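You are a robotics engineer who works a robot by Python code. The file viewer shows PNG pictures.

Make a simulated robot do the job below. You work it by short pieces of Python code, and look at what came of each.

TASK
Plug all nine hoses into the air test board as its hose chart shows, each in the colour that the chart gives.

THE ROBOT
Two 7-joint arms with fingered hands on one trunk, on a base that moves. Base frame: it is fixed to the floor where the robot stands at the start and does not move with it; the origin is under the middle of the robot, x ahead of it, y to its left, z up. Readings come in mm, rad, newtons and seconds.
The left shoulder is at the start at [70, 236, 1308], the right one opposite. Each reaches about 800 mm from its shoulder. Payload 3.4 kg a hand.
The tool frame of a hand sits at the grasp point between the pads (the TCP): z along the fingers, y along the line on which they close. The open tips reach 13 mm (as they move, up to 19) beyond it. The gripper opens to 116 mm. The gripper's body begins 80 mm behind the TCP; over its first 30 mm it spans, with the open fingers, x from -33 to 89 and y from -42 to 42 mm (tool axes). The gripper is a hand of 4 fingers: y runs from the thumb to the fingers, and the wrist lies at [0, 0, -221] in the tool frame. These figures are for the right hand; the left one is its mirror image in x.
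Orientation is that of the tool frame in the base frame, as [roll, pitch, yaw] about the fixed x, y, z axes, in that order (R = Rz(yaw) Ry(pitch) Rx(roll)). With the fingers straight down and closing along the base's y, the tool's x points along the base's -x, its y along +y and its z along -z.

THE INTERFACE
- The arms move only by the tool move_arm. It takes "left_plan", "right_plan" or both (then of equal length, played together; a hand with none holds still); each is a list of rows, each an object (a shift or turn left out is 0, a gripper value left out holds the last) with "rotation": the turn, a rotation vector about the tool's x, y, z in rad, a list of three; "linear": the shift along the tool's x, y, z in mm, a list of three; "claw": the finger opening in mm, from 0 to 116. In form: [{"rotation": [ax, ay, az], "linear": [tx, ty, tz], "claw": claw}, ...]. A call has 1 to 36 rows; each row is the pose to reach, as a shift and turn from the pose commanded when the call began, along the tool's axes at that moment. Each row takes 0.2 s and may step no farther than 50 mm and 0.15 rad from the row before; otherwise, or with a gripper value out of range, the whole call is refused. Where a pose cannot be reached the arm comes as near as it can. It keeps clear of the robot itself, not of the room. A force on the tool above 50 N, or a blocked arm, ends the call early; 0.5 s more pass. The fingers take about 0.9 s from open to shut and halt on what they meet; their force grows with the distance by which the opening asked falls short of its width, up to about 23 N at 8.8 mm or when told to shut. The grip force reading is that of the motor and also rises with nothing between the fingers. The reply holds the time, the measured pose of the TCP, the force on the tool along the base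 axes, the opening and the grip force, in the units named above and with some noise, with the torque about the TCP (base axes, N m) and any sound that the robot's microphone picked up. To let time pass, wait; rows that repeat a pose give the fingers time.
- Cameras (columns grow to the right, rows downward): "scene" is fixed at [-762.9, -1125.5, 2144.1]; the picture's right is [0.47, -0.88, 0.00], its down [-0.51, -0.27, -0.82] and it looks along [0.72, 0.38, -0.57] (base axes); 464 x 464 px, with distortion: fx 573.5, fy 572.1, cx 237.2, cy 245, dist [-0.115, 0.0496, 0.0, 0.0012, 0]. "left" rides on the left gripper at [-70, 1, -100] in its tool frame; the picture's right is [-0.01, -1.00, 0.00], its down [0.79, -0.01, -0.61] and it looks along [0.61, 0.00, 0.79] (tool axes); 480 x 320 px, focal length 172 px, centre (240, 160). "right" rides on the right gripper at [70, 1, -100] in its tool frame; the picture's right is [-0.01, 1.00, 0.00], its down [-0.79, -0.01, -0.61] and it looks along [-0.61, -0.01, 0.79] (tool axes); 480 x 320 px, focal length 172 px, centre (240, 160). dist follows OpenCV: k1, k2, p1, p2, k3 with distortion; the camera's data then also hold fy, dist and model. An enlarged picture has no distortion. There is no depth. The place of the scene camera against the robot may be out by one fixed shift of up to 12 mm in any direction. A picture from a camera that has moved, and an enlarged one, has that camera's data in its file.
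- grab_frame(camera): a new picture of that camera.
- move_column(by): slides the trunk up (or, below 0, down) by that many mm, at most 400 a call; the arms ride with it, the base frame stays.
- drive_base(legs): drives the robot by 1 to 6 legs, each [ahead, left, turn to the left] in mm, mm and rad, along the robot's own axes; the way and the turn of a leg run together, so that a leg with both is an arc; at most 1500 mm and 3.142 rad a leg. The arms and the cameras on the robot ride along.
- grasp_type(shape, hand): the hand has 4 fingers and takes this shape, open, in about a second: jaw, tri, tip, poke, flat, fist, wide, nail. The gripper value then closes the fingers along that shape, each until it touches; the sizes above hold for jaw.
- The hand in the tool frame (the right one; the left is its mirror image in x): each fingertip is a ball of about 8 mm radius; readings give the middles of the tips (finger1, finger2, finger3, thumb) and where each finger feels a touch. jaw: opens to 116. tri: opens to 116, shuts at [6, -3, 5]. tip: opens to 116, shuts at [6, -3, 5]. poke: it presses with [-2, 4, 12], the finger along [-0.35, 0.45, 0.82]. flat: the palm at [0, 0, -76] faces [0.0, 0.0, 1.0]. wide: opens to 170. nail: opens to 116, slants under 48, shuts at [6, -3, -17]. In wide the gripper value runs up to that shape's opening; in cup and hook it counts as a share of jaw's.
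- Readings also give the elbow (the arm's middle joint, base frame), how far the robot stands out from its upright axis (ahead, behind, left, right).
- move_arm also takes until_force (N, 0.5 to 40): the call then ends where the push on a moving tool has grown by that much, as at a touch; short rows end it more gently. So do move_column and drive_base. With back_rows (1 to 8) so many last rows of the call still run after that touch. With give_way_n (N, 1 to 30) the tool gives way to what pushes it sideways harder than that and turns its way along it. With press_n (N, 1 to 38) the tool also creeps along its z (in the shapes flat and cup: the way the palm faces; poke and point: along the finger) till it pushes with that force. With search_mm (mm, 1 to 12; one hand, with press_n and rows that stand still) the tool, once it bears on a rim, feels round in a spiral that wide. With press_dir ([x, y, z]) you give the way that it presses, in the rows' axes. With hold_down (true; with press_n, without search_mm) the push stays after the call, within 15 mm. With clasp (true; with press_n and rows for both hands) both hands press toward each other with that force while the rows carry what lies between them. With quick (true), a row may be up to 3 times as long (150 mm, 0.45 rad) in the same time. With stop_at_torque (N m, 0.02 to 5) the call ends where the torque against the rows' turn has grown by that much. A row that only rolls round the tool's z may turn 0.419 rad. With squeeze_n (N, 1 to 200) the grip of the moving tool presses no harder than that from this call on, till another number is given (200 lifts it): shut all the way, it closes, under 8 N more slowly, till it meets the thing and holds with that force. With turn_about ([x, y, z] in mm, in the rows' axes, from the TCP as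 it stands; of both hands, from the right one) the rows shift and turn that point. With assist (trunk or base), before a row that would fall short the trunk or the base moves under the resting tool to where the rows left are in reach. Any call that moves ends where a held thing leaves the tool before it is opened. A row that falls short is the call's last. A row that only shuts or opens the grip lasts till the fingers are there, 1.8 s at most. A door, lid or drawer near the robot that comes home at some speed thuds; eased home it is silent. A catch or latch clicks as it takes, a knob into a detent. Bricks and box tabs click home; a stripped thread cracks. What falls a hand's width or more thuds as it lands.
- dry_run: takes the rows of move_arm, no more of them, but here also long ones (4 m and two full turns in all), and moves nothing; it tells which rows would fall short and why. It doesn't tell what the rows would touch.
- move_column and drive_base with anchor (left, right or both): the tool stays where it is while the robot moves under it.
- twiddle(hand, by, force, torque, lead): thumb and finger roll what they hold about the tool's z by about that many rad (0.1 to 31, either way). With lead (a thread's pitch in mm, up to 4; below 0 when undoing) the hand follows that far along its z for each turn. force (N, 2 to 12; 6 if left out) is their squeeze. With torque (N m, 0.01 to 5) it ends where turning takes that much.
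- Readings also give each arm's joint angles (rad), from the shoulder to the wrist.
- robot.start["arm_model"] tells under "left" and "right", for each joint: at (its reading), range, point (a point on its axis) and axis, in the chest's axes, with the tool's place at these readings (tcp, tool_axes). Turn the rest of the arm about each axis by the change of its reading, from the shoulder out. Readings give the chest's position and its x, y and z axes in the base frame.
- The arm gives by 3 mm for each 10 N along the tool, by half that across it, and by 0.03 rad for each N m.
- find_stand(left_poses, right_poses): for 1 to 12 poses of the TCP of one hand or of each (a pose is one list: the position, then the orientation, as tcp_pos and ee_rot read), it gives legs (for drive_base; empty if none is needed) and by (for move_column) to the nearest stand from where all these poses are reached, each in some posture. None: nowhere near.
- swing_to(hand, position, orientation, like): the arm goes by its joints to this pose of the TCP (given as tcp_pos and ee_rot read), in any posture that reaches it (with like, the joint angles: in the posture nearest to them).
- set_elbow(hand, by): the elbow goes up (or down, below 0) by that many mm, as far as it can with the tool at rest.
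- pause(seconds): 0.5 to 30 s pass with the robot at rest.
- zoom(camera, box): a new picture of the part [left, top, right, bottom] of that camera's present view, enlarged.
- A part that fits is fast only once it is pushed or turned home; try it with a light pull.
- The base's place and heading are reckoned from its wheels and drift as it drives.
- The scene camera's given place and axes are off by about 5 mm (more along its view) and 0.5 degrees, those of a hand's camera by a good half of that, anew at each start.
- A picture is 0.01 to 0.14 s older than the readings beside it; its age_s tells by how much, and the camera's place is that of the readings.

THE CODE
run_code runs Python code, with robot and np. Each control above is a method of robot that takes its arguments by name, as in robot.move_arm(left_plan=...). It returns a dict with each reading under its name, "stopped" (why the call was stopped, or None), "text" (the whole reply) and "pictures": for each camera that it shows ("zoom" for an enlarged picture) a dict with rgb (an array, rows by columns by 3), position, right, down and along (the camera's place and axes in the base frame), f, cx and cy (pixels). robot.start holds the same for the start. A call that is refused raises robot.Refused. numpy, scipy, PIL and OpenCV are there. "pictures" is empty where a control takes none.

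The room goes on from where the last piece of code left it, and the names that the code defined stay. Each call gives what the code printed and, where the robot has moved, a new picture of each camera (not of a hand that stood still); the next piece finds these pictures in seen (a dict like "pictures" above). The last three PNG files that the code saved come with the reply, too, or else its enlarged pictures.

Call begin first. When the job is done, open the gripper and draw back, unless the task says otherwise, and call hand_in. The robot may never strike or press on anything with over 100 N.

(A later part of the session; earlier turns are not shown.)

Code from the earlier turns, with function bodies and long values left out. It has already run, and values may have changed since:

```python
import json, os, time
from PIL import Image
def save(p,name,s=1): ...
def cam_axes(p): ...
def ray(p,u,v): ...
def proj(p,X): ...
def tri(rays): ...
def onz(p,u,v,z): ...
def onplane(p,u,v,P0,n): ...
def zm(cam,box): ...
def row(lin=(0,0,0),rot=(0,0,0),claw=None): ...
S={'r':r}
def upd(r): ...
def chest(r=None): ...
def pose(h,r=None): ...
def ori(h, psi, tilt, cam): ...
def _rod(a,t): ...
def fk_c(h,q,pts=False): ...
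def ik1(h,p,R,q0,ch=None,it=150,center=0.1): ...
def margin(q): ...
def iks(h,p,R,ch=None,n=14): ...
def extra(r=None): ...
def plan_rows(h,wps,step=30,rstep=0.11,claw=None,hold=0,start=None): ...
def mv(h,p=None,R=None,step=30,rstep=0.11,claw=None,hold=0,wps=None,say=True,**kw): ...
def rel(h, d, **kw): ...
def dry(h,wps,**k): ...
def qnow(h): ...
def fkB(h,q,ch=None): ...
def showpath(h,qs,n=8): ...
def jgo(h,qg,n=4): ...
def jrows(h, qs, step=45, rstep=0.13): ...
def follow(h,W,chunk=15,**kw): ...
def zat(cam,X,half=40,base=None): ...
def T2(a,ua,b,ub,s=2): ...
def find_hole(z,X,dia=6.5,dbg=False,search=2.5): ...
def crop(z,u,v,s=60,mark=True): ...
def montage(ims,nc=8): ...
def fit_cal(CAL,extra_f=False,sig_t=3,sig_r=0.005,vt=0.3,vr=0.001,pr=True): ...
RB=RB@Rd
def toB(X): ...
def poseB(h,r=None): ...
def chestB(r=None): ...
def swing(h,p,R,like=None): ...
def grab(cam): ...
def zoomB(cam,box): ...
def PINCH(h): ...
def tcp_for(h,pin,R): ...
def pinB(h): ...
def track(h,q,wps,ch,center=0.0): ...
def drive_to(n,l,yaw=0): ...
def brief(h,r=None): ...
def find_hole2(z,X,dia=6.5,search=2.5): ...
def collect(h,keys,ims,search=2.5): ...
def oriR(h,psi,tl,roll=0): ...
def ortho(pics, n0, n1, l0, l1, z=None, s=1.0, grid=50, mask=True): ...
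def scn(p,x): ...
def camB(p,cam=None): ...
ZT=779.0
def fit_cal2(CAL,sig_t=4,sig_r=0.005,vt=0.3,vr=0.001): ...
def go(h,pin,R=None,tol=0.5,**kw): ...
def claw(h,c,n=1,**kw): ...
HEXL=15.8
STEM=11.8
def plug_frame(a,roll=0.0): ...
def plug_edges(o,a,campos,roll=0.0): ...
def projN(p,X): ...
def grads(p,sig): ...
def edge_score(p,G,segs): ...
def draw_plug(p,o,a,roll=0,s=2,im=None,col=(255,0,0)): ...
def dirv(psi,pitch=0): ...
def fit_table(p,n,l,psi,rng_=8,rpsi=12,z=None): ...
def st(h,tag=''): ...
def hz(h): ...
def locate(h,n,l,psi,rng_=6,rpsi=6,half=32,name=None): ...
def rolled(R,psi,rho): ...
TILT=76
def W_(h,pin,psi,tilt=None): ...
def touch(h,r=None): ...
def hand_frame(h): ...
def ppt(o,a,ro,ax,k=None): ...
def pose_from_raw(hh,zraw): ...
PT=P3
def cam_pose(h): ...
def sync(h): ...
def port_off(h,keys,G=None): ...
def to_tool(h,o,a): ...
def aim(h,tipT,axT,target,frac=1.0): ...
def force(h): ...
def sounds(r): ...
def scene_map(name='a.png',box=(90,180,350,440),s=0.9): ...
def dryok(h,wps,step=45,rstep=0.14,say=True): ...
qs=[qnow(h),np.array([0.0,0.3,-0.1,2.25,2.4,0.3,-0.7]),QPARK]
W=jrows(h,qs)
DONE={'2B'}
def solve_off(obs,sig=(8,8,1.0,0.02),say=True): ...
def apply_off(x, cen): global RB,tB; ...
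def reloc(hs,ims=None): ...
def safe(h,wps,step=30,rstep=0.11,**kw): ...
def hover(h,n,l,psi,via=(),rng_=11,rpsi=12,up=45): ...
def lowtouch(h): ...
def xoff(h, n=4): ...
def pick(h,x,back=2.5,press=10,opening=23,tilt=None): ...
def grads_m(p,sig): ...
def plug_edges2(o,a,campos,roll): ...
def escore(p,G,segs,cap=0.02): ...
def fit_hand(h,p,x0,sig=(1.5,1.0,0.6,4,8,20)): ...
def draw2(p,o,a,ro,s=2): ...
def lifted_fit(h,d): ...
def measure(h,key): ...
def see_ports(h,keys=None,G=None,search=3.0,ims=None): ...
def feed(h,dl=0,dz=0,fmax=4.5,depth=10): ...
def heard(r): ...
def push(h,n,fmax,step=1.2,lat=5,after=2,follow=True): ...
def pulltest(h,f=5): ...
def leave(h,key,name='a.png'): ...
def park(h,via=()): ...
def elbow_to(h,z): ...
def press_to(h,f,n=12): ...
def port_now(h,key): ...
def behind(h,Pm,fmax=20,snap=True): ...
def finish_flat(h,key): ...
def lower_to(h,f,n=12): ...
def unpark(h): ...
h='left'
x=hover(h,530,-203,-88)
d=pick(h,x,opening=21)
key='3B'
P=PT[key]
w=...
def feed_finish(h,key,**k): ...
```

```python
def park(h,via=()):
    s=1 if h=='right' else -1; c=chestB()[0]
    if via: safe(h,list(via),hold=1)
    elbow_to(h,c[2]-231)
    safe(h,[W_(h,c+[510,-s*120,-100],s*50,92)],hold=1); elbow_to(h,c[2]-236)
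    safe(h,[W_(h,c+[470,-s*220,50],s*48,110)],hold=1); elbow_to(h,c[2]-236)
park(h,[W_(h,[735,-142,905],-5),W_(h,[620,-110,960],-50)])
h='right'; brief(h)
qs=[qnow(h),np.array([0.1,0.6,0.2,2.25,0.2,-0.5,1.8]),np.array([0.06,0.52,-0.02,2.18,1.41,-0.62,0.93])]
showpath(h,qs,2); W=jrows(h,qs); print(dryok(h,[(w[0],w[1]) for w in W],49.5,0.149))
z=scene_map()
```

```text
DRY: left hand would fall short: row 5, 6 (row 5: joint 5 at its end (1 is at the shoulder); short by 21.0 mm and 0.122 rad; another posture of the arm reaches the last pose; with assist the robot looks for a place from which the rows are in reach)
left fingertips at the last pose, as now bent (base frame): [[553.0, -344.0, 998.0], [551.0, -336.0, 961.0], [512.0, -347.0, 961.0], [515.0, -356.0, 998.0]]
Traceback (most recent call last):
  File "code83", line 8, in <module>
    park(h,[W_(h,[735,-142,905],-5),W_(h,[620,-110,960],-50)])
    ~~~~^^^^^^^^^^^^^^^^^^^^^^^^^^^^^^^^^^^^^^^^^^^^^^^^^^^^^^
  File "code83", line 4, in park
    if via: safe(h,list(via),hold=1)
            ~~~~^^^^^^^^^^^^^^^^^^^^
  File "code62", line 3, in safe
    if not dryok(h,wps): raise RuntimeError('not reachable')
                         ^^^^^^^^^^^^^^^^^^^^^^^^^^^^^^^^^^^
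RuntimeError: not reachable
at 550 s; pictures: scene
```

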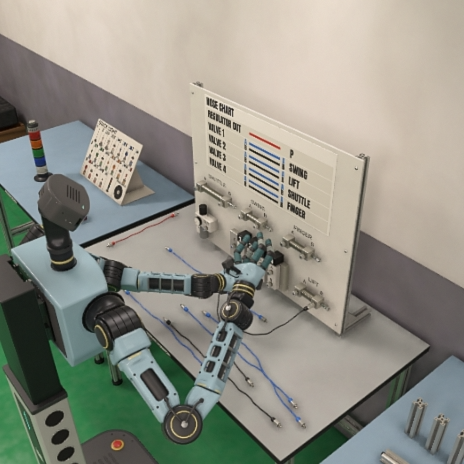

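```python
def first_ok(h,routes,**kw):
    for i,w in enumerate(routes):
        if dryok(h,w,say=False): print('route',i); return safe(h,w,hold=1,**kw)
    dryok(h,routes[0]); raise RuntimeError('no route')
def park(h,via=()):
    s=1 if h=='right' else -1; c=chestB()[0]
    if via: safe(h,list(via),hold=1)
    p=pinB(h); z=poseB(h)[1][:,2]; psi=np.degrees(np.arctan2(z[1],z[0]))
    end=W_(h,c+[510,-s*120,-100],s*55,92); m=(p+c+[510,-s*120,-100])/2; m[2]=max(m[2],p[2]+40)
    first_ok(h,[[W_(h,m+[0,0,dz],(psi+s*55)/2,tl),end] for tl,dz in [(80,0),(70,0),(95,20),(110,50),(120,80),(60,0)]])
    elbow_to(h,c[2]-236)
    safe(h,[W_(h,c+[470,-s*220,50],s*50,108)],hold=1); elbow_to(h,c[2]-236)
h='left'; park(h,[W_(h,[740,-142,905],-3,82)])
h='right'; brief(h)
qs=[qnow(h),np.array([0.1,0.6,0.2,2.25,0.2,-0.5,1.8]),np.array([0.06,0.52,-0.02,2.18,1.41,-0.62,0.93])]
showpath(h,qs,2); W=jrows(h,qs); print(dryok(h,[(w[0],w[1]) for w in W],49.5,0.149))
z=scene_map()
```

```text
left t 550.8 stop None pin [ 738.  -141.3  906.7] z [ 0.99 -0.06 -0.14] F [ 0.2 -0.1  0.2] gap 22.9 grip 0.0 q [ 0.6   0.1  -0.98  1.4   2.38  0.89 -0.25] el [320. 104. 954.]
route 0
left t 554.2 stop None pin [ 597.1  -17.4 1069.6] z [ 0.58 -0.82  0.04] F [ 0.9  0.  -0.1] gap 23.0 grip 0.0 q [ 0.23  1.03 -0.35  2.12  2.16 -0.34  0.52] el [ 211.  329. 1037.]
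left t 555.6 stop None pin [ 596.7  -17.7 1069.4] z [ 0.58 -0.82  0.04] F [-0.6 -0.4  0.2] gap 23.0 grip 0.0 q [ 0.11  0.48  0.    2.13  1.58 -0.83  0.8 ] el [208. 230. 931.]
left t 557.6 stop None pin [ 557.7   83.5 1223.1] z [ 0.61 -0.73  0.31] F [-0.5 -0.2 -1. ] gap 23.0 grip 0.0 q [ 0.14  0.52  0.4   2.24  1.83 -0.87  0.95] el [212. 248. 946.]
right t 557.6 stop None pin [ 609.1 -384.5 1230.6] z [0.74 0.5  0.45] F [ 0.3 -0.3  0.3] gap 29.9 grip 0.0 q [-0.07  0.93  0.25  2.26 -0.78  0.11  2.91] el [ 175. -592. 1011.]
0.0 tcp [ 591. -380. 1246.] z [0.74 0.5  0.45] el [ 174. -593. 1012.] wr [ 427. -491. 1147.]
0.5 tcp [ 616. -450. 1262.] z [0.83 0.16 0.53] el [ 188. -564.  979.] wr [ 431. -485. 1145.]
1.0 tcp [ 648. -468. 1213.] z [0.95 0.03 0.31] el [ 206. -529.  953.] wr [ 437. -474. 1145.]
0.0 tcp [ 648. -468. 1213.] z [0.95 0.03 0.31] el [ 206. -529.  953.] wr [ 437. -474. 1145.]
0.5 tcp [ 653. -368. 1133.] z [0.92 0.38 0.1 ] el [ 203. -518.  944.] wr [ 449. -451. 1112.]
1.0 tcp [ 611. -268. 1099.] z [0.7  0.71 0.09] el [ 199. -506.  936.] wr [ 456. -425. 1080.]
True
at 558 s; pictures: scene, left, a.png
```

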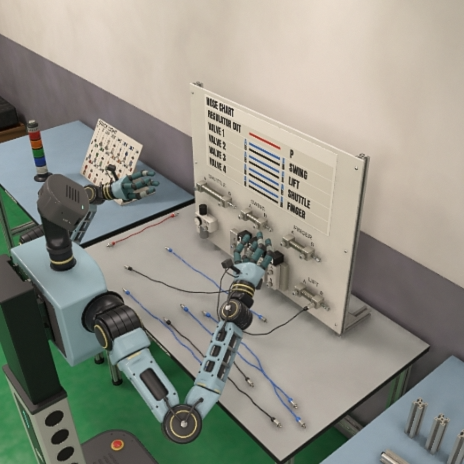

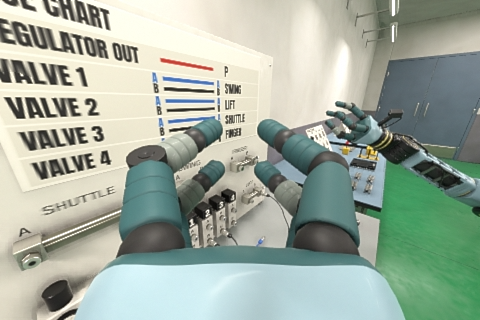

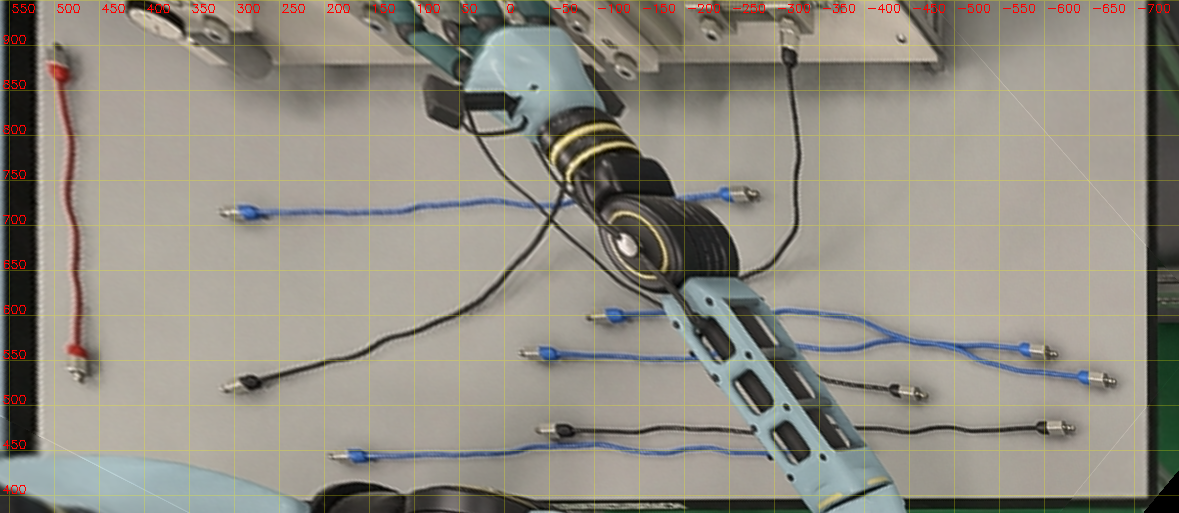

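```python
follow(h,W,chunk=30); unpark(h); reloc([h])
x=hover(h,476,-61,90,rng_=6,rpsi=6)
def slide(h,x,wps,f=2.0):
    # straddle the plug from above and slide it; wps: (n,l,psi) of the hex rear
    sync(h); o=np.array([x[0],x[1],ZT+7]); R=ori(h,x[2],TILT,'front')
    go(h,o+[0,0,20],R,claw=8,step=15,hold=2,say=False); go(h,o+[0,0,11],R,step=3,hold=2,say=False); lower_to(h,f); st(h,'on')
    z=pinB(h)[2]; mv(h,wps=[W_(h,[n,l,z],ps) for n,l,ps in wps],step=8,rstep=0.04,hold=2,say=False,until_force=10); st(h,'slid')
    rel(h,[0,0,30],step=8,hold=1,say=False); claw(h,30)
    return locate(h,*wps[-1],12,18,40,'a.png')
x=slide(h,x,[(510,-63,84)])
```

```text
right t 560.7 stop None pin [ 613.9 -265.  1082. ] z [0.7  0.71 0.09] F [-0.5 -0.2 -0.9] gap 29.9 grip 0.1 q [ 0.32  1.18 -0.52  2.2   0.21  0.02  2.53] el [ 219. -617. 1068.]
   want q [ 0.06  0.52 -0.02  2.18  1.41 -0.62  0.93]
right t 561.2 stop None pin [ 613.9 -265.  1082. ] z [0.7  0.71 0.09] F [0.5 0.  0.3] gap 29.9 grip 0.0 q [ 0.33  1.18 -0.52  2.19  0.21  0.02  2.54] el [ 219. -621. 1068.]
  >> right hand out of reach, approached as far as the arm can: row 1
right t 561.8 stop None pin [ 616.  -264.7 1079.7] z [0.7  0.7  0.09] F [-0.3 -0.5 -0.6] gap 29.9 grip 0.0 q [ 0.33  1.18 -0.52  2.19  0.21  0.02  2.54] el [ 218. -617. 1066.]
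right t 562.3 stop None pin [ 616.  -264.8 1079.5] z [0.71 0.7  0.09] F [ 1.1  0.3 -1. ] gap 29.9 grip 0.0 q [ 0.32  1.18 -0.52  2.19  0.21  0.01  2.54] el [ 218. -617. 1066.]
  >> right hand out of reach, approached as far as the arm can: row 1
right t 564.2 stop None pin [ 597.7 -180.6  950.9] z [ 0.55  0.8  -0.24] F [ 0.4  0.2 -0.6] gap 29.9 grip 0.0 q [ 1.06  1.06 -1.48  2.05  0.32 -0.08  2.44] el [ 297. -594. 1097.]
right t 566.2 stop None pin [ 598.2 -180.5  949.9] z [ 0.55  0.8  -0.25] F [-0.5 -0.6 -0.3] gap 29.9 grip 0.0 q [ 0.17  0.57 -0.38  2.05  1.2  -0.7   1.02] el [ 223. -510.  942.]
ports ['1A', '2A', '3A', '4A'] off [-1.61 -1.2   1.39] yaw mrad 1.7 sd [0.68 0.32 0.42] 3.6 max px 0.4
right t 569.5 stop None pin [476.4 -76.5 831.2] z [ 0.01  0.97 -0.24] F [ 0.3 -0.2  0.2] gap 29.9 grip 0.0 q [ 0.17  0.42 -0.64  1.72  1.68 -0.95  0.21] el [ 223. -463.  921.]
plug [473.62 -59.49  90.3 ] score 0.331
on t 577.0 pin [473.4 -60.4 791.8] F [ 0.8 -0.4  2.9] gap 8.8 grip 0.1 tips [-18.6, 12.0, 5.7] [-19.3, -12.6, 5.1] right_touch: [-, [-22.1, 7.2, 4.9], [-22.6, -6.0, 5.1], -] 
slid t 579.1 pin [509.7 -63.1 790.9] F [-1.6  0.4  3.9] gap 9.7 grip 0.1 tips [-18.6, 12.0, 5.7] [-20.0, -12.7, 4.3] right_touch: [-, [-22.9, 7.4, 4.5], [-21.6, -6.6, 5.2], -] 
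plug [510.01 -64.54  81.19] score 0.337
at 582 s; pictures: scene, right, a.png
```

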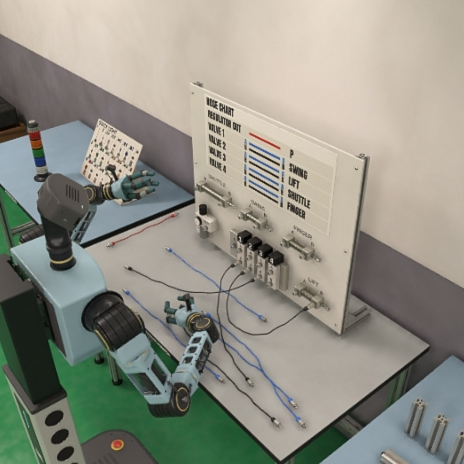

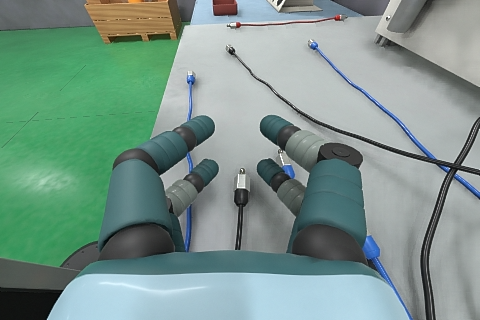

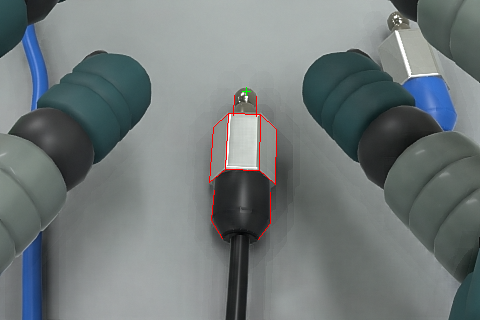

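```python
d=pick(h,x,opening=22)
if d is not None and d>-0.5:
    save(lifted_fit(h,d),'b.png'); os.replace('a.png','c.png')
    key='4B'; P=PT[key]
    w=[W_(h,[512,-68,840],81),W_(h,[540,-100,950],75),W_(h,[640,-140,960],50),W_(h,[705,-185,910],20),W_(h,P-[76,0,0],0)]
    print(dryok(h,w+[W_(h,P-[16,0,4],0,80)]))
    safe(h,w,step=24,rstep=0.09,hold=2)
    measure(h,key)
```

```text
refit [508.51 -64.69  80.68] 0.332
down t 588.5 pin [512.3 -66.3 786.4] F [-1.1 -0.8 10.5] gap 22.3 grip 0.0 tips [-18.9, 18.5, 4.6] [-19.0, -18.2, 5.7] right_touch: [-, [-24.3, 19.8, 9.1], [-24.4, -19.5, 11.6], -] 
torque [0.08 0.15 0.02]
closed t 590.3 pin [512.  -66.  786.2] F [-2.1  0.   9.9] gap 11.8 grip 9.1 tips [-18.9, 10.6, 3.5] [-18.8, -16.0, 4.1] right_touch: [-, [-19.1, 7.2, 3.8], [-20.3, -13.3, 10.0], -] 
offset 1.0
lifted t 598.6 pin [511.2 -66.6 793.9] F [-0.2 -0.  -0.1] gap 12.2 grip 18.6 tips [-18.9, 11.2, 4.6] [-18.7, -12.8, 3.7] right_touch: [-, [-18.1, 7.9, 3.9], [-18.1, -7.8, 4.4], -] 
in hand [ 0.94  0.02  1.87 -0.03 -1.41  1.21] 0.49
True
right t 606.8 stop None pin [ 737.5 -196.3  858.1] z [ 0.97 -0.   -0.24] F [ 0.3 -0.5 -0.1] gap 6.3 grip 0.1 q [ 0.23 -0.12 -0.41  1.47 -0.83 -0.58  2.41] el [ 245. -326.  914.]
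 t 607.4 pin [ 737.4 -196.3  858. ] F [0.2 0.  0.2] gap 6.3 grip 0.0 tips [-19.1, 10.8, 4.5] [-19.5, -9.5, 4.3] no touch 
ports ['4B', 'P', '1A', '2A', '3A', '4A', 'LiA'] off [-0.28  0.3   0.74] yaw mrad 1.4 sd [0.11 0.08 0.06] 0.9 max px 0.6
   4B dia 6.5   P dia 10.48   1A dia 10.49   2A dia 9.3   3A dia 7.89   4A dia 7.28   LiA dia 8.6
in hand [ 0.57  0.1   1.6   5.12 13.28 28.89] 0.366
tip-port [-48.36   4.44   7.65] axis [0.97 0.09 0.23]
at 607 s; pictures: scene, right, c.png, b.png, a.png
```

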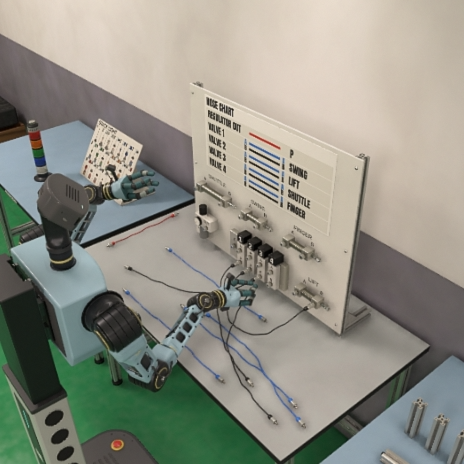

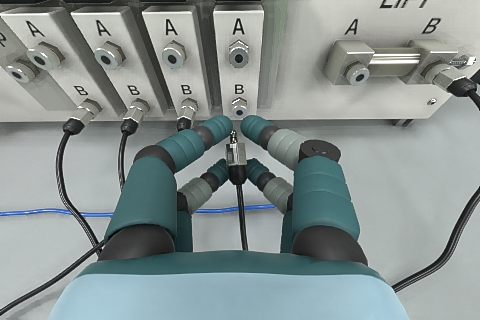

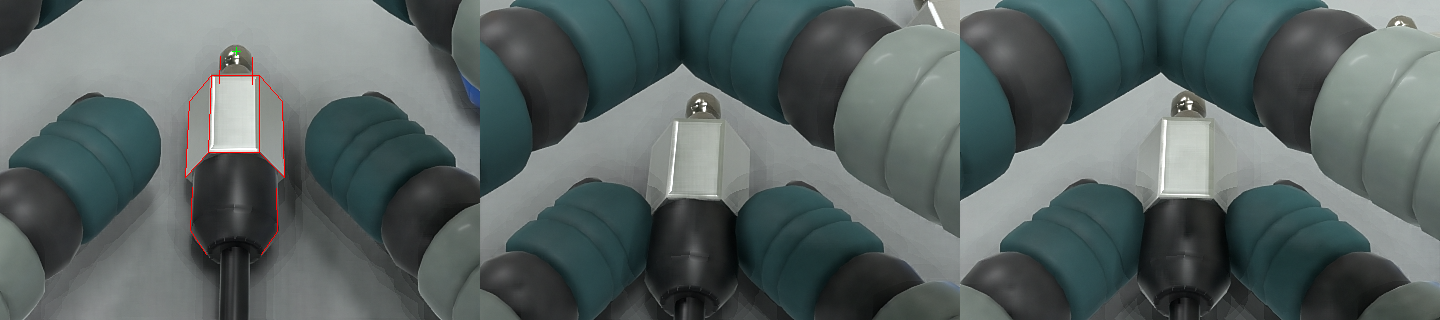

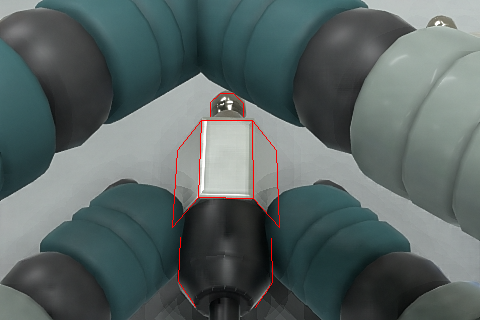

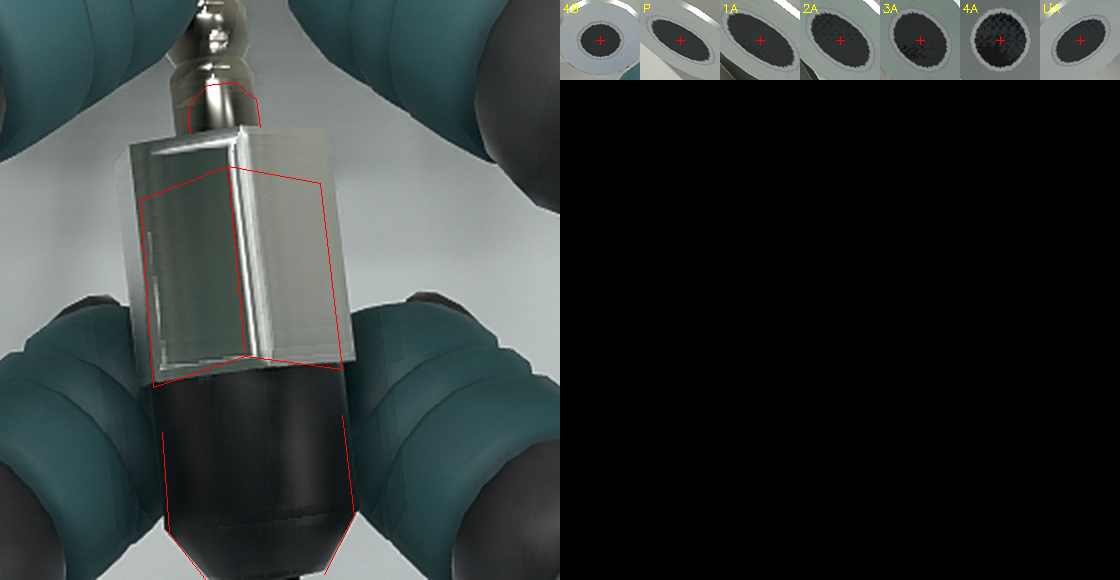

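```python
safe(h,[W_(h,[680,-170,875],20),W_(h,[590,-120,880],52),W_(h,[515,-75,860],80)],step=12,rstep=0.05,hold=1)
a=grab(h)['rgb']
go(h,[512,-72,792],ori(h,80,76,'front'),step=8,hold=2,say=False); st(h); b=grab(h)['rgb']
upd(robot.move_arm(**{h+'_plan':[row(claw=c) for c in (12,17,22,28,34)]})); rel(h,[0,-8,35],step=8,hold=1,say=False)
save(np.hstack([a,b,grab(h)['rgb']]),'b.png')
Z=zat(h,[512,-70,786],45); save(ortho(Z,460,560,-140,-10,s=5,grid=10,mask=False),'a.png')
```

```text
right t 613.7 stop None pin [518.1 -75.8 860. ] z [ 0.17  0.95 -0.24] F [-0.  -0.7  0.2] gap 5.9 grip 0.0 q [ 1.23  0.71 -1.93  1.79  0.58  0.28  2.08] el [ 369. -524. 1084.]
 t 616.0 pin [510.7 -71.9 792. ] F [-0.4  0.4 -0.2] gap 5.9 grip 0.1 tips [-19.1, 10.8, 4.5] [-19.5, -9.5, 4.3] no touch
at 620 s; pictures: scene, right, b.png, a.png
```

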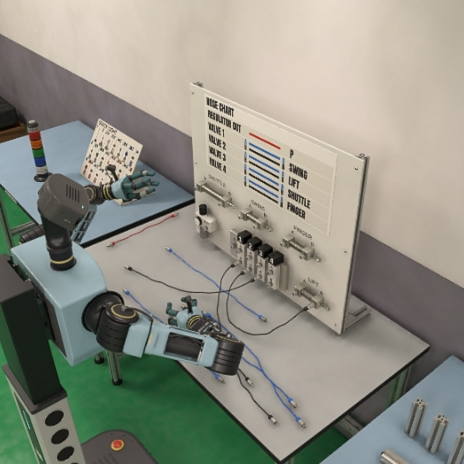

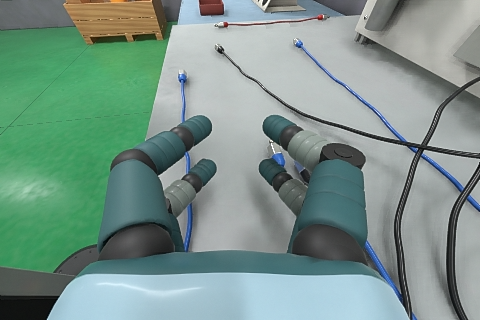

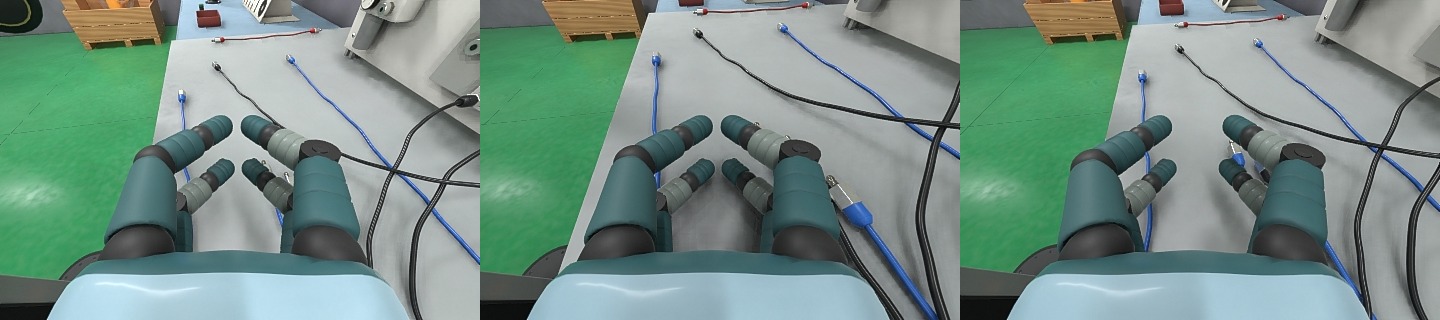

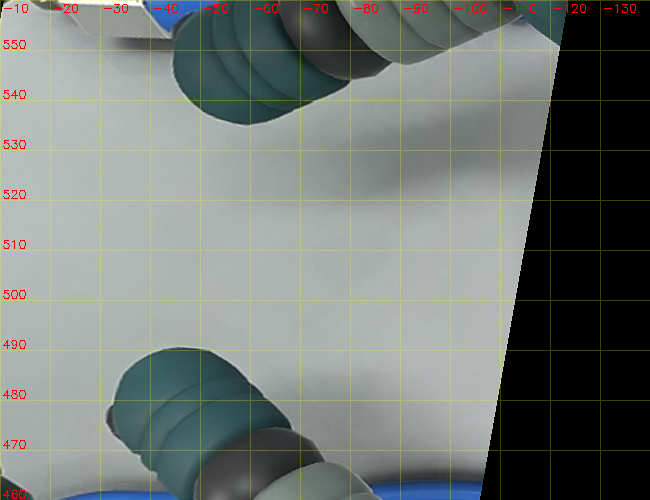

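```python
safe(h,[W_(h,[570,-110,900],80)],claw=60,hold=1); elbow_to(h,945); upd(robot.pause(seconds=0.5))
G=grab(h); Z=zat(h,[575,-60,786],60,G); save(ortho([G,Z],480,680,-200,60,s=4,grid=10,mask=False),'a.png'); save(G,'b.png',2)
```

```text
right t 621.5 stop None pin [ 572.  -109.2  901. ] z [ 0.17  0.96 -0.24] F [-0.2  0.1  0.4] gap 59.0 grip 0.1 q [ 1.48  0.72 -2.08  1.7   0.53  0.44  2.32] el [ 377. -527. 1139.]
right t 622.7 stop None pin [ 571.7 -109.2  901.3] z [ 0.17  0.95 -0.24] F [-0.5 -0.9  0. ] gap 59.0 grip 0.1 q [ 1.12  0.79 -1.61  1.7  -0.28  0.41  2.94] el [ 349. -543. 1075.]
  >> right hand out of reach, approached as far as the arm can: row 1
at 623 s; pictures: scene, right, a.png, b.png
```

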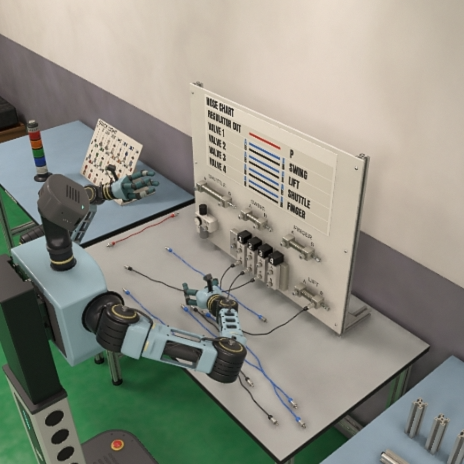

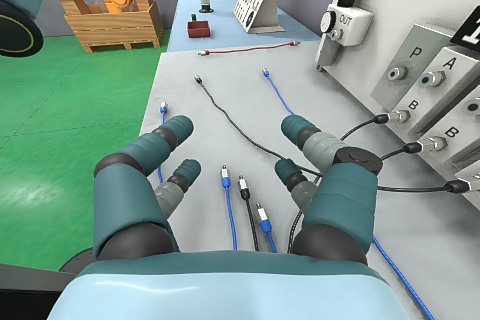

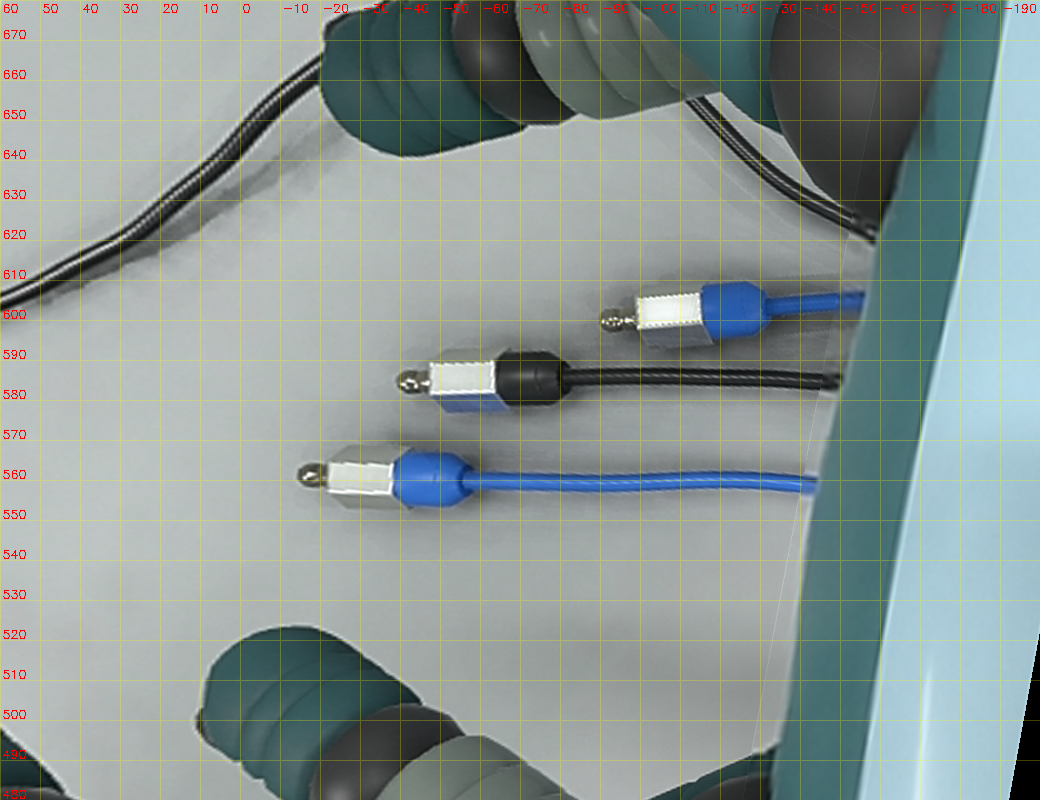

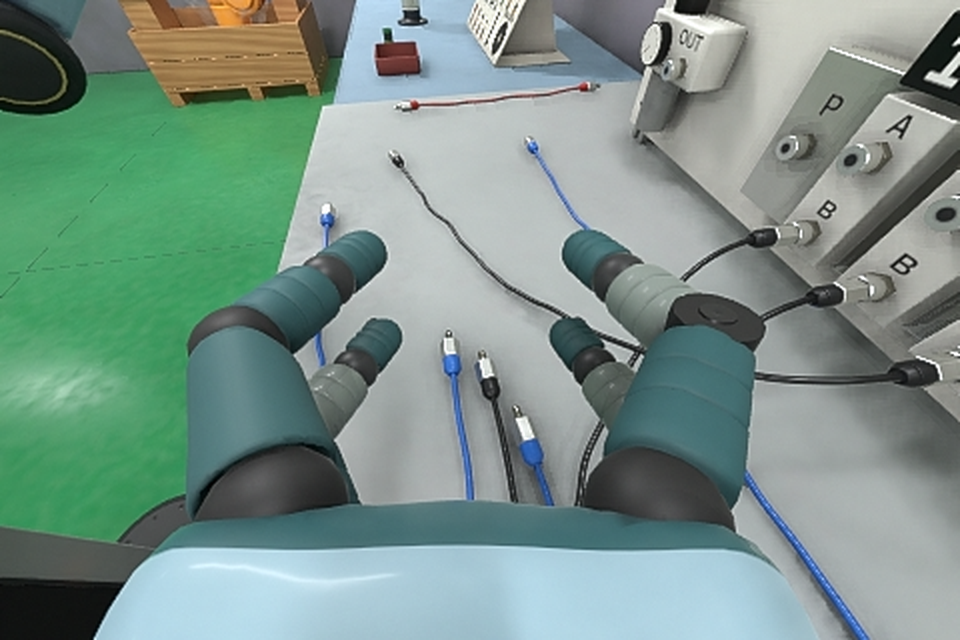

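```python
first_ok(h,[[W_(h,[620,-200,960],ps,tl)] for ps,tl in [(35,65),(35,76),(45,60),(25,70),(45,85)]]); elbow_to(h,935)
safe(h,[W_(h,[600,-150,930],60)],hold=1); elbow_to(h,935)
x=hover(h,560,-42,88,rng_=5,rpsi=6)
x=slide(h,x,[(505,-50,102)])
```

```text
route 0
right t 625.3 stop None pin [ 619.9 -202.3  959.5] z [ 0.74  0.52 -0.42] F [ 0.9 -0.1  1. ] gap 59.1 grip 0.1 q [ 1.23  1.01 -1.55  2.18  0.29 -0.64  2.72] el [ 319. -582. 1114.]
right t 627.0 stop None pin [ 620.2 -201.8  960. ] z [ 0.74  0.52 -0.42] F [ 0.4 -0.2  0. ] gap 59.1 grip 0.1 q [ 0.25  0.5  -0.44  2.18  0.51 -0.97  1.71] el [ 246. -487.  936.]
right t 628.4 stop None pin [ 599.3 -149.4  930. ] z [ 0.49  0.84 -0.24] F [-0.3 -0.8 -0.8] gap 59.1 grip 0.0 q [ 0.32  0.66 -0.62  1.94  1.34 -0.55  0.96] el [ 252. -523.  964.]
right t 629.4 stop None pin [ 599.3 -149.4  929.9] z [ 0.49  0.84 -0.24] F [-0.9  0.1  0.6] gap 59.1 grip 0.1 q [ 0.2   0.48 -0.43  1.94  1.26 -0.73  0.87] el [ 234. -482.  935.]
right t 631.6 stop None pin [559.7 -56.4 830.5] z [ 0.04  0.97 -0.24] F [0.9 0.  0.1] gap 28.7 grip 0.1 q [ 0.39  0.22 -0.6   1.37  1.67 -1.03  0.16] el [ 281. -415.  928.]
plug [558.89 -42.71  88.12] score 0.322
on t 634.5 pin [559.6 -41.7 797.4] F [-0.4 -0.4  2.6] gap 7.7 grip 0.0 tips [-19.7, 11.7, 4.1] [-19.3, -11.6, 4.7] right_touch: [-, [-25.3, 20.8, -4.0], -, -] 
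slid t 637.2 pin [505.6 -49.2 798.4] F [-0.1 -0.   0.3] gap 7.5 grip 0.0 tips [-19.1, 11.9, 4.4] [-19.3, -11.6, 4.7] no touch 
plug [506.25 -52.45 110.27] score 0.304
at 640 s; pictures: scene, right, a.png
```

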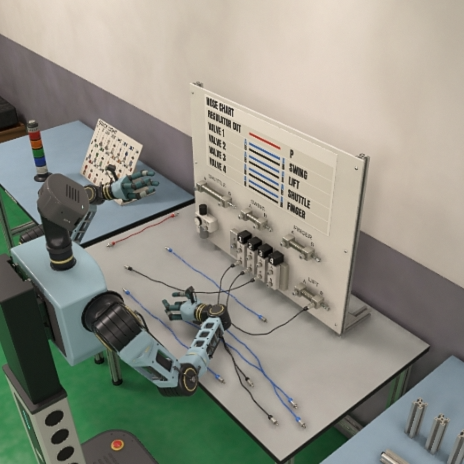

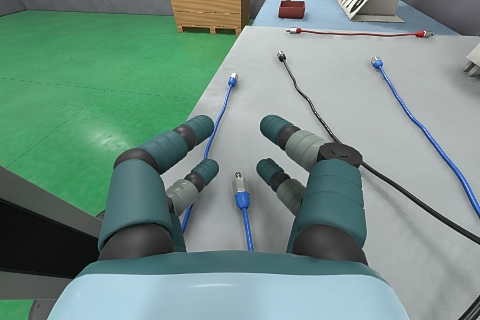

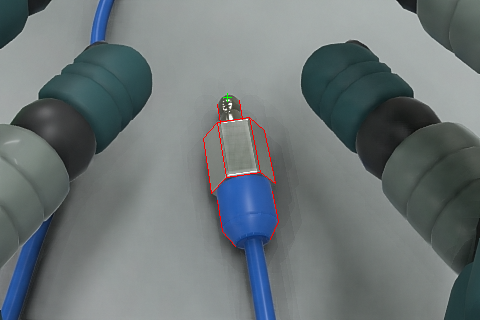

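```python
safe(h,[W_(h,[565,-95,880],85)],claw=60,hold=1); upd(robot.pause(seconds=0.5))
G=grab(h); Z=zat(h,[565,-70,786],60,G); save(ortho([G,Z],460,660,-180,60,s=3.5,grid=10,mask=False),'a.png')
```

```text
right t 641.1 stop None pin [567.3 -94.7 881.1] z [ 0.09  0.97 -0.24] F [ 0.1 -0.6  0.7] gap 59.8 grip 0.0 q [ 0.37  0.34 -0.54  1.57  1.67 -1.04  0.32] el [ 272. -447.  933.]
at 642 s; pictures: scene, right, a.png
```

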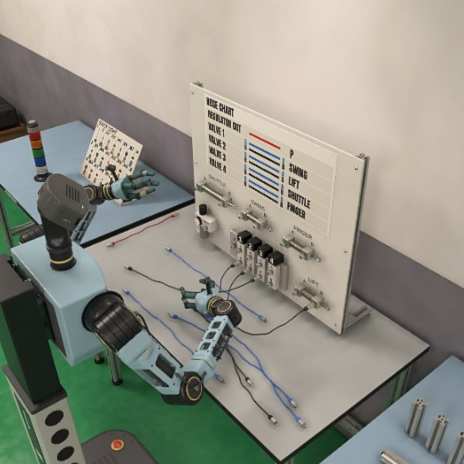

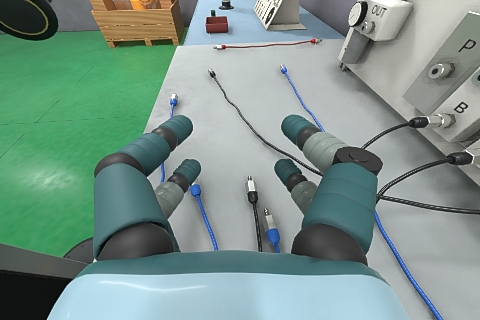

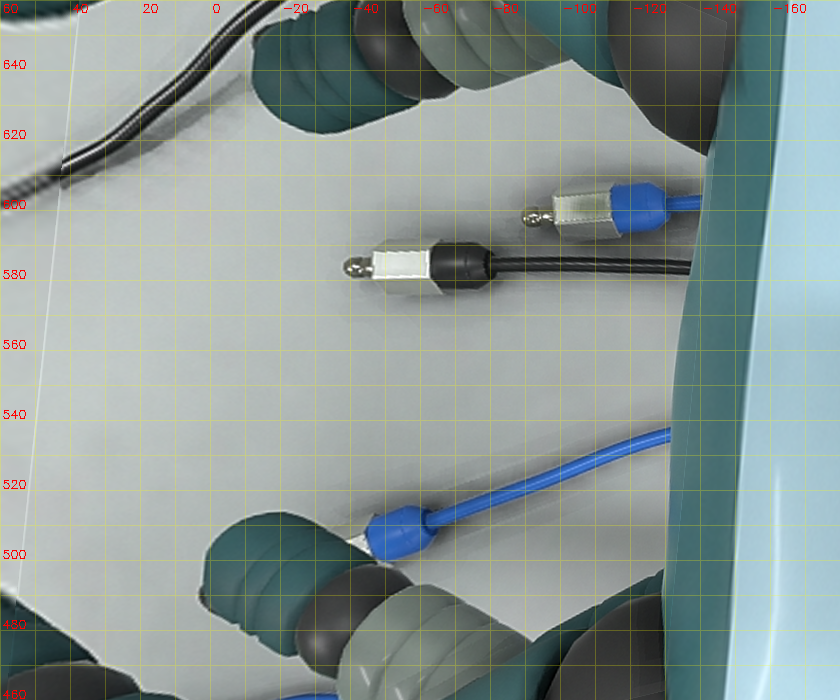

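```python
def pick(h,x,back=2.5,press=9.5,opening=22,tilt=None):
    tilt=tilt or TILT; S['tilt']=tilt
    sync(h); o=np.array([x[0],x[1],ZT+7]); a=dirv(x[2]); R=ori(h,x[2],tilt,'front')
    go(h,o-a*back+[0,0,11],R,claw=opening,step=15,hold=2,say=False)
    upd(robot.pause(seconds=0.5)); sync(h)
    Z=zat(h,o+a*3,30); x2,s_=fit_table(Z,x[0],x[1],x[2],3.2,0); ims=[draw_plug(Z,np.array([x2[0],x2[1],ZT+7]),dirv(x2[2]),s=1)]; print('refit',x2,round(s_,3))
    if np.hypot(*(x2-x)[:2])>5 or abs(x2[2]-x[2])>4: print('refit far off'); save(ims[0],'a.png'); return None
    o=np.array([x2[0],x2[1],ZT+7]); a=dirv(x2[2]); R=ori(h,x2[2],tilt,'front')
    go(h,o-a*back+[0,0,3.5],R,step=4,hold=2,say=False)
    for i in range(10):
        F=force(h)[2]
        if F>press-1.5: break
        rel(h,[0,0,-float(np.clip((press-F)/5,0.5,1.5))],hold=2,say=False)
    st(h,'down'); print('torque',RB.T@np.array(S['r'][h+'_ft_torque']))
    claw(h,9,squeeze_n=7); st(h,'closed'); ims.append(hz(h)['rgb'])
    rel(h,[0,0,12],step=3,hold=1,say=False); d=xoff(h); print('offset',d)
    if d is not None and d>-0.8 and S['r'][h+'_gripper_force']<5: claw(h,4.5)
    st(h,'lifted'); sync(h); Z=hz(h); S['Zlift']=Z; ims.append(Z['rgb']); save(np.hstack(ims),'a.png')
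    return d
def finish_flat(h,key):
    claw(h,0,squeeze_n=200); st(h,'sq'); sn=push(h,18,19); st(h)
    if sn and pulltest(h):
        press_to(h,13); rel(h,[-3,0,0],hold=1,say=False); DONE.add(key); leave(h,key); print('DONE',sorted(DONE)); return True
    save(hz(h),'a.png',1.3); return False
x=hover(h,584,-66,90,rng_=5,rpsi=6)
x=slide(h,x,[(578,-20,95),(560,45,92)],f=2.5)
```

```text
right t 642.8 stop None pin [581.7 -79.4 827.8] z [-0.    0.97 -0.24] F [-0.6  0.2 -0.7] gap 29.9 grip 0.0 q [ 0.47  0.22 -0.56  1.23  1.73 -1.14  0.08] el [ 304. -414.  940.]
plug [584.93 -68.12  91.17] score 0.322
on t 651.1 pin [585.1 -70.2 792.4] F [0.9 0.2 3.5] gap 8.7 grip 0.1 tips [-19.6, 12.6, 4.0] [-18.6, -11.6, 5.1] right_touch: [-, [-21.1, 7.5, 6.3], [-21.1, -6.1, 4.7], -] 
slid t 656.4 pin [560.   46.2 792.3] F [ 0.5 -1.2  2.8] gap 8.6 grip 0.1 tips [-19.3, 11.4, 4.9] [-18.6, -11.6, 5.1] right_touch: [-, [-21.6, 7.5, 5.7], [-21.9, -7.2, 5.1], -] 
plug [558.87  46.31  91.26] score 0.327
at 659 s; pictures: scene, right, a.png
```

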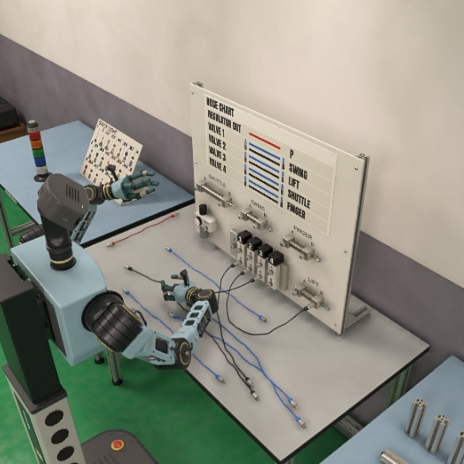

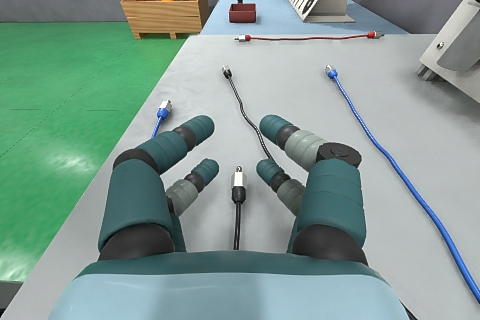

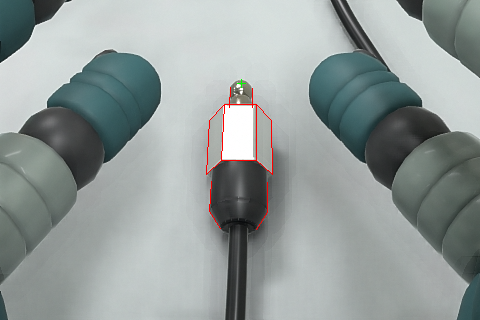

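```python
d=pick(h,x)
if d is not None: save(lifted_fit(h,d),'b.png')
```

```text
refit [560.61  47.05  91.45] 0.338
down t 667.4 pin [561.   43.6 786.8] F [ 0.9 -0.2  9.5] gap 20.7 grip 0.0 tips [-19.0, 19.3, 5.0] [-19.3, -19.1, 4.5] right_touch: [-, [-23.5, 20.4, 11.9], [-24.1, -19.6, 10.9], -] 
torque [ 0.07 -0.02 -0.06]
closed t 668.6 pin [562.4  46.4 786.7] F [ 0.4 -0.2 11.2] gap 11.3 grip 6.5 tips [-18.7, 13.9, 4.9] [-18.4, -13.8, 4.4] right_touch: [-, [-21.9, 12.3, 9.2], [-20.5, -11.7, 7.6], -] 
offset 0.6625000000000014
lifted t 673.2 pin [561.3  44.4 793.8] F [ 0.  -0.4 -0.4] gap 7.3 grip 6.8 tips [-19.3, 14.7, 4.5] [-18.5, -14.8, 5.2] right_touch: [-, [-17.7, 8.2, 4.9], [-17.9, -7.8, 4.6], -] 
in hand [ 1.92 -0.52  1.53 -0.75 -0.36 -2.45] 0.612
at 673 s; pictures: scene, right, a.png, b.png
```

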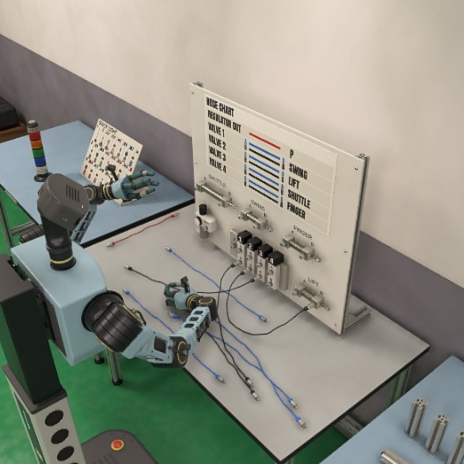

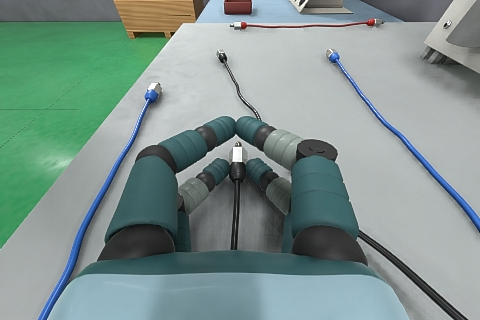

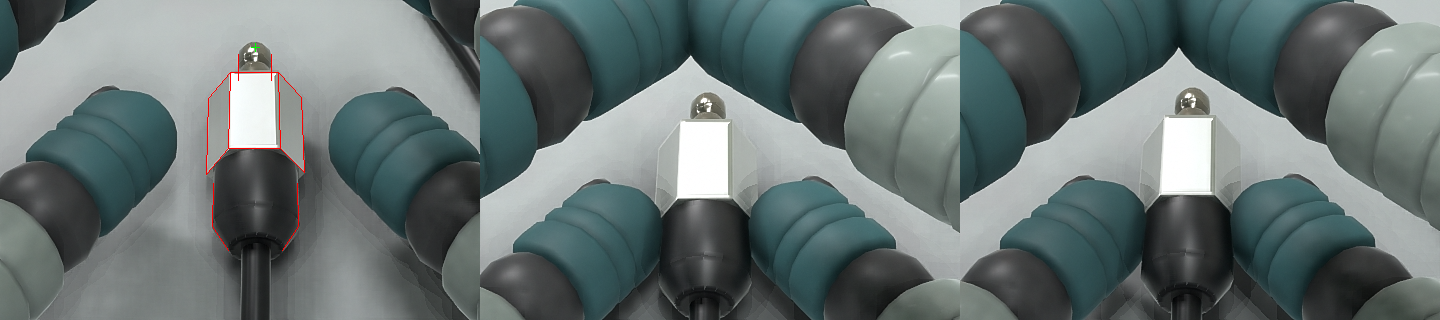

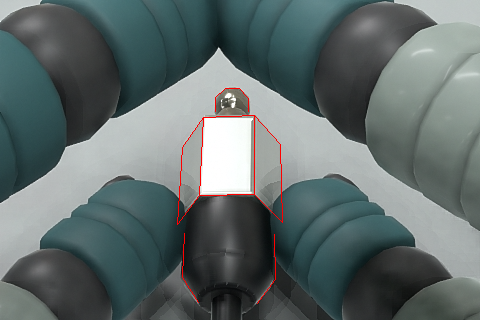

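```python
key='4B'; P=PT[key]
w=[W_(h,[562,40,840],91),W_(h,[575,-40,930],80),W_(h,[640,-130,940],50),W_(h,[705,-185,905],20),W_(h,P-[76,0,0],0)]
safe(h,w,step=24,rstep=0.09,hold=2)
measure(h,key)
```

```text
right t 679.3 stop None pin [ 736.6 -199.4  859.8] z [ 0.97  0.   -0.24] F [ 0.1 -0.1 -0.1] gap 7.3 grip 6.9 q [ 0.22 -0.13 -0.39  1.48 -0.84 -0.56  2.38] el [ 239. -320.  913.]
  >> right_touch: [-, [-15.4, 7.1, 4.3], [-17.5, -7.9, 3.8], -]
 t 679.9 pin [ 736.8 -198.8  859.9] F [-0.1  0.1  0. ] gap 7.3 grip 6.8 tips [-19.6, 13.3, 5.4] [-19.4, -13.4, 5.4] right_touch: [-, [-15.7, 7.0, 4.4], [-16.5, -8.3, 4.0], -] 
ports ['4B', 'P', '1A', '2A', '3A', '4A', 'LiA'] off [ 0.94 -0.35  0.71] yaw mrad 1.0 sd [0.12 0.08 0.06] 0.9 max px 1.0
   4B dia 6.39   P dia 10.84   1A dia 10.4   2A dia 9.18   3A dia 7.97   4A dia 7.15   LiA dia 8.4
in hand [ 2.97 -0.33  2.2  -1.37  2.06 -6.1 ] 0.462
tip-port [-45.18  -1.65   3.87] axis [ 1.   -0.02  0.04]
at 680 s; pictures: scene, right, a.png
```

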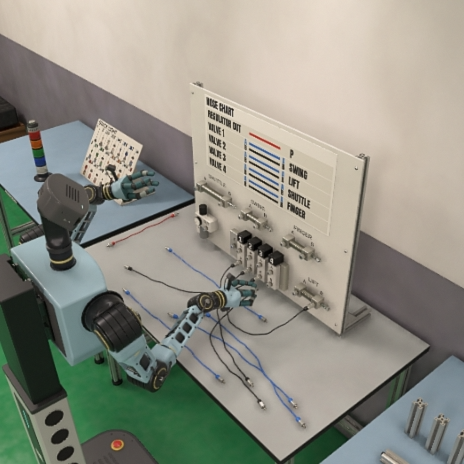

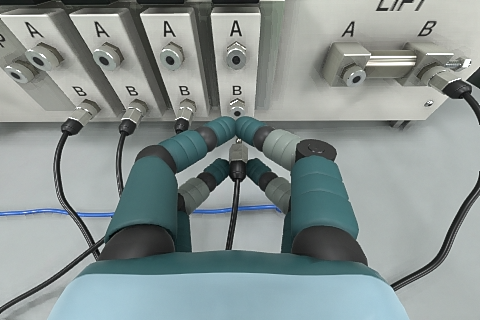

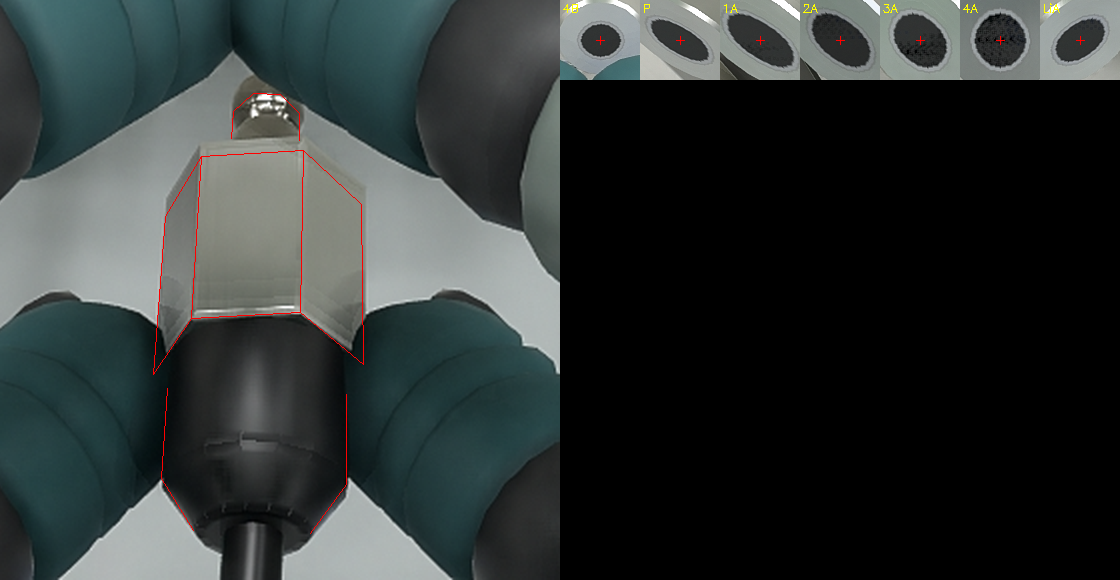

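```python
def touch_dz(h):
    a,b=lowtouch(h)
    if a is None or b is None: return None
    m=(a[0]+b[0])/2; return m+19 if h=='right' else 19-m
Z=hz(h); x0=S['xh'].copy(); x0[2]=3.8; x0[4]=4
xh,s_,(o,a,ro)=fit_hand(h,Z,x0,(0.8,0.7,0.7,4,6,20)); print(xh,s_,'tip-port',o+a*(HEXL+STEM)-S['P'],a)
S['tipT'],S['axT']=to_tool(h,o,a); S['xh2']=xh
save(np.hstack([draw2(Z,o,a,ro,2)[60:640,200:760],np.array(Image.fromarray(S['Z']['rgb']).resize((960,640),Image.LANCZOS))[60:640,200:760]]),'a.png')
```

```text
[ 2.01 -0.51  3.92 -1.28  5.46 -7.19] 0.5202027065532876 tip-port [-46.26  -1.76   7.3 ] [ 0.99 -0.02  0.1 ]
at 680 s; pictures: a.png
```

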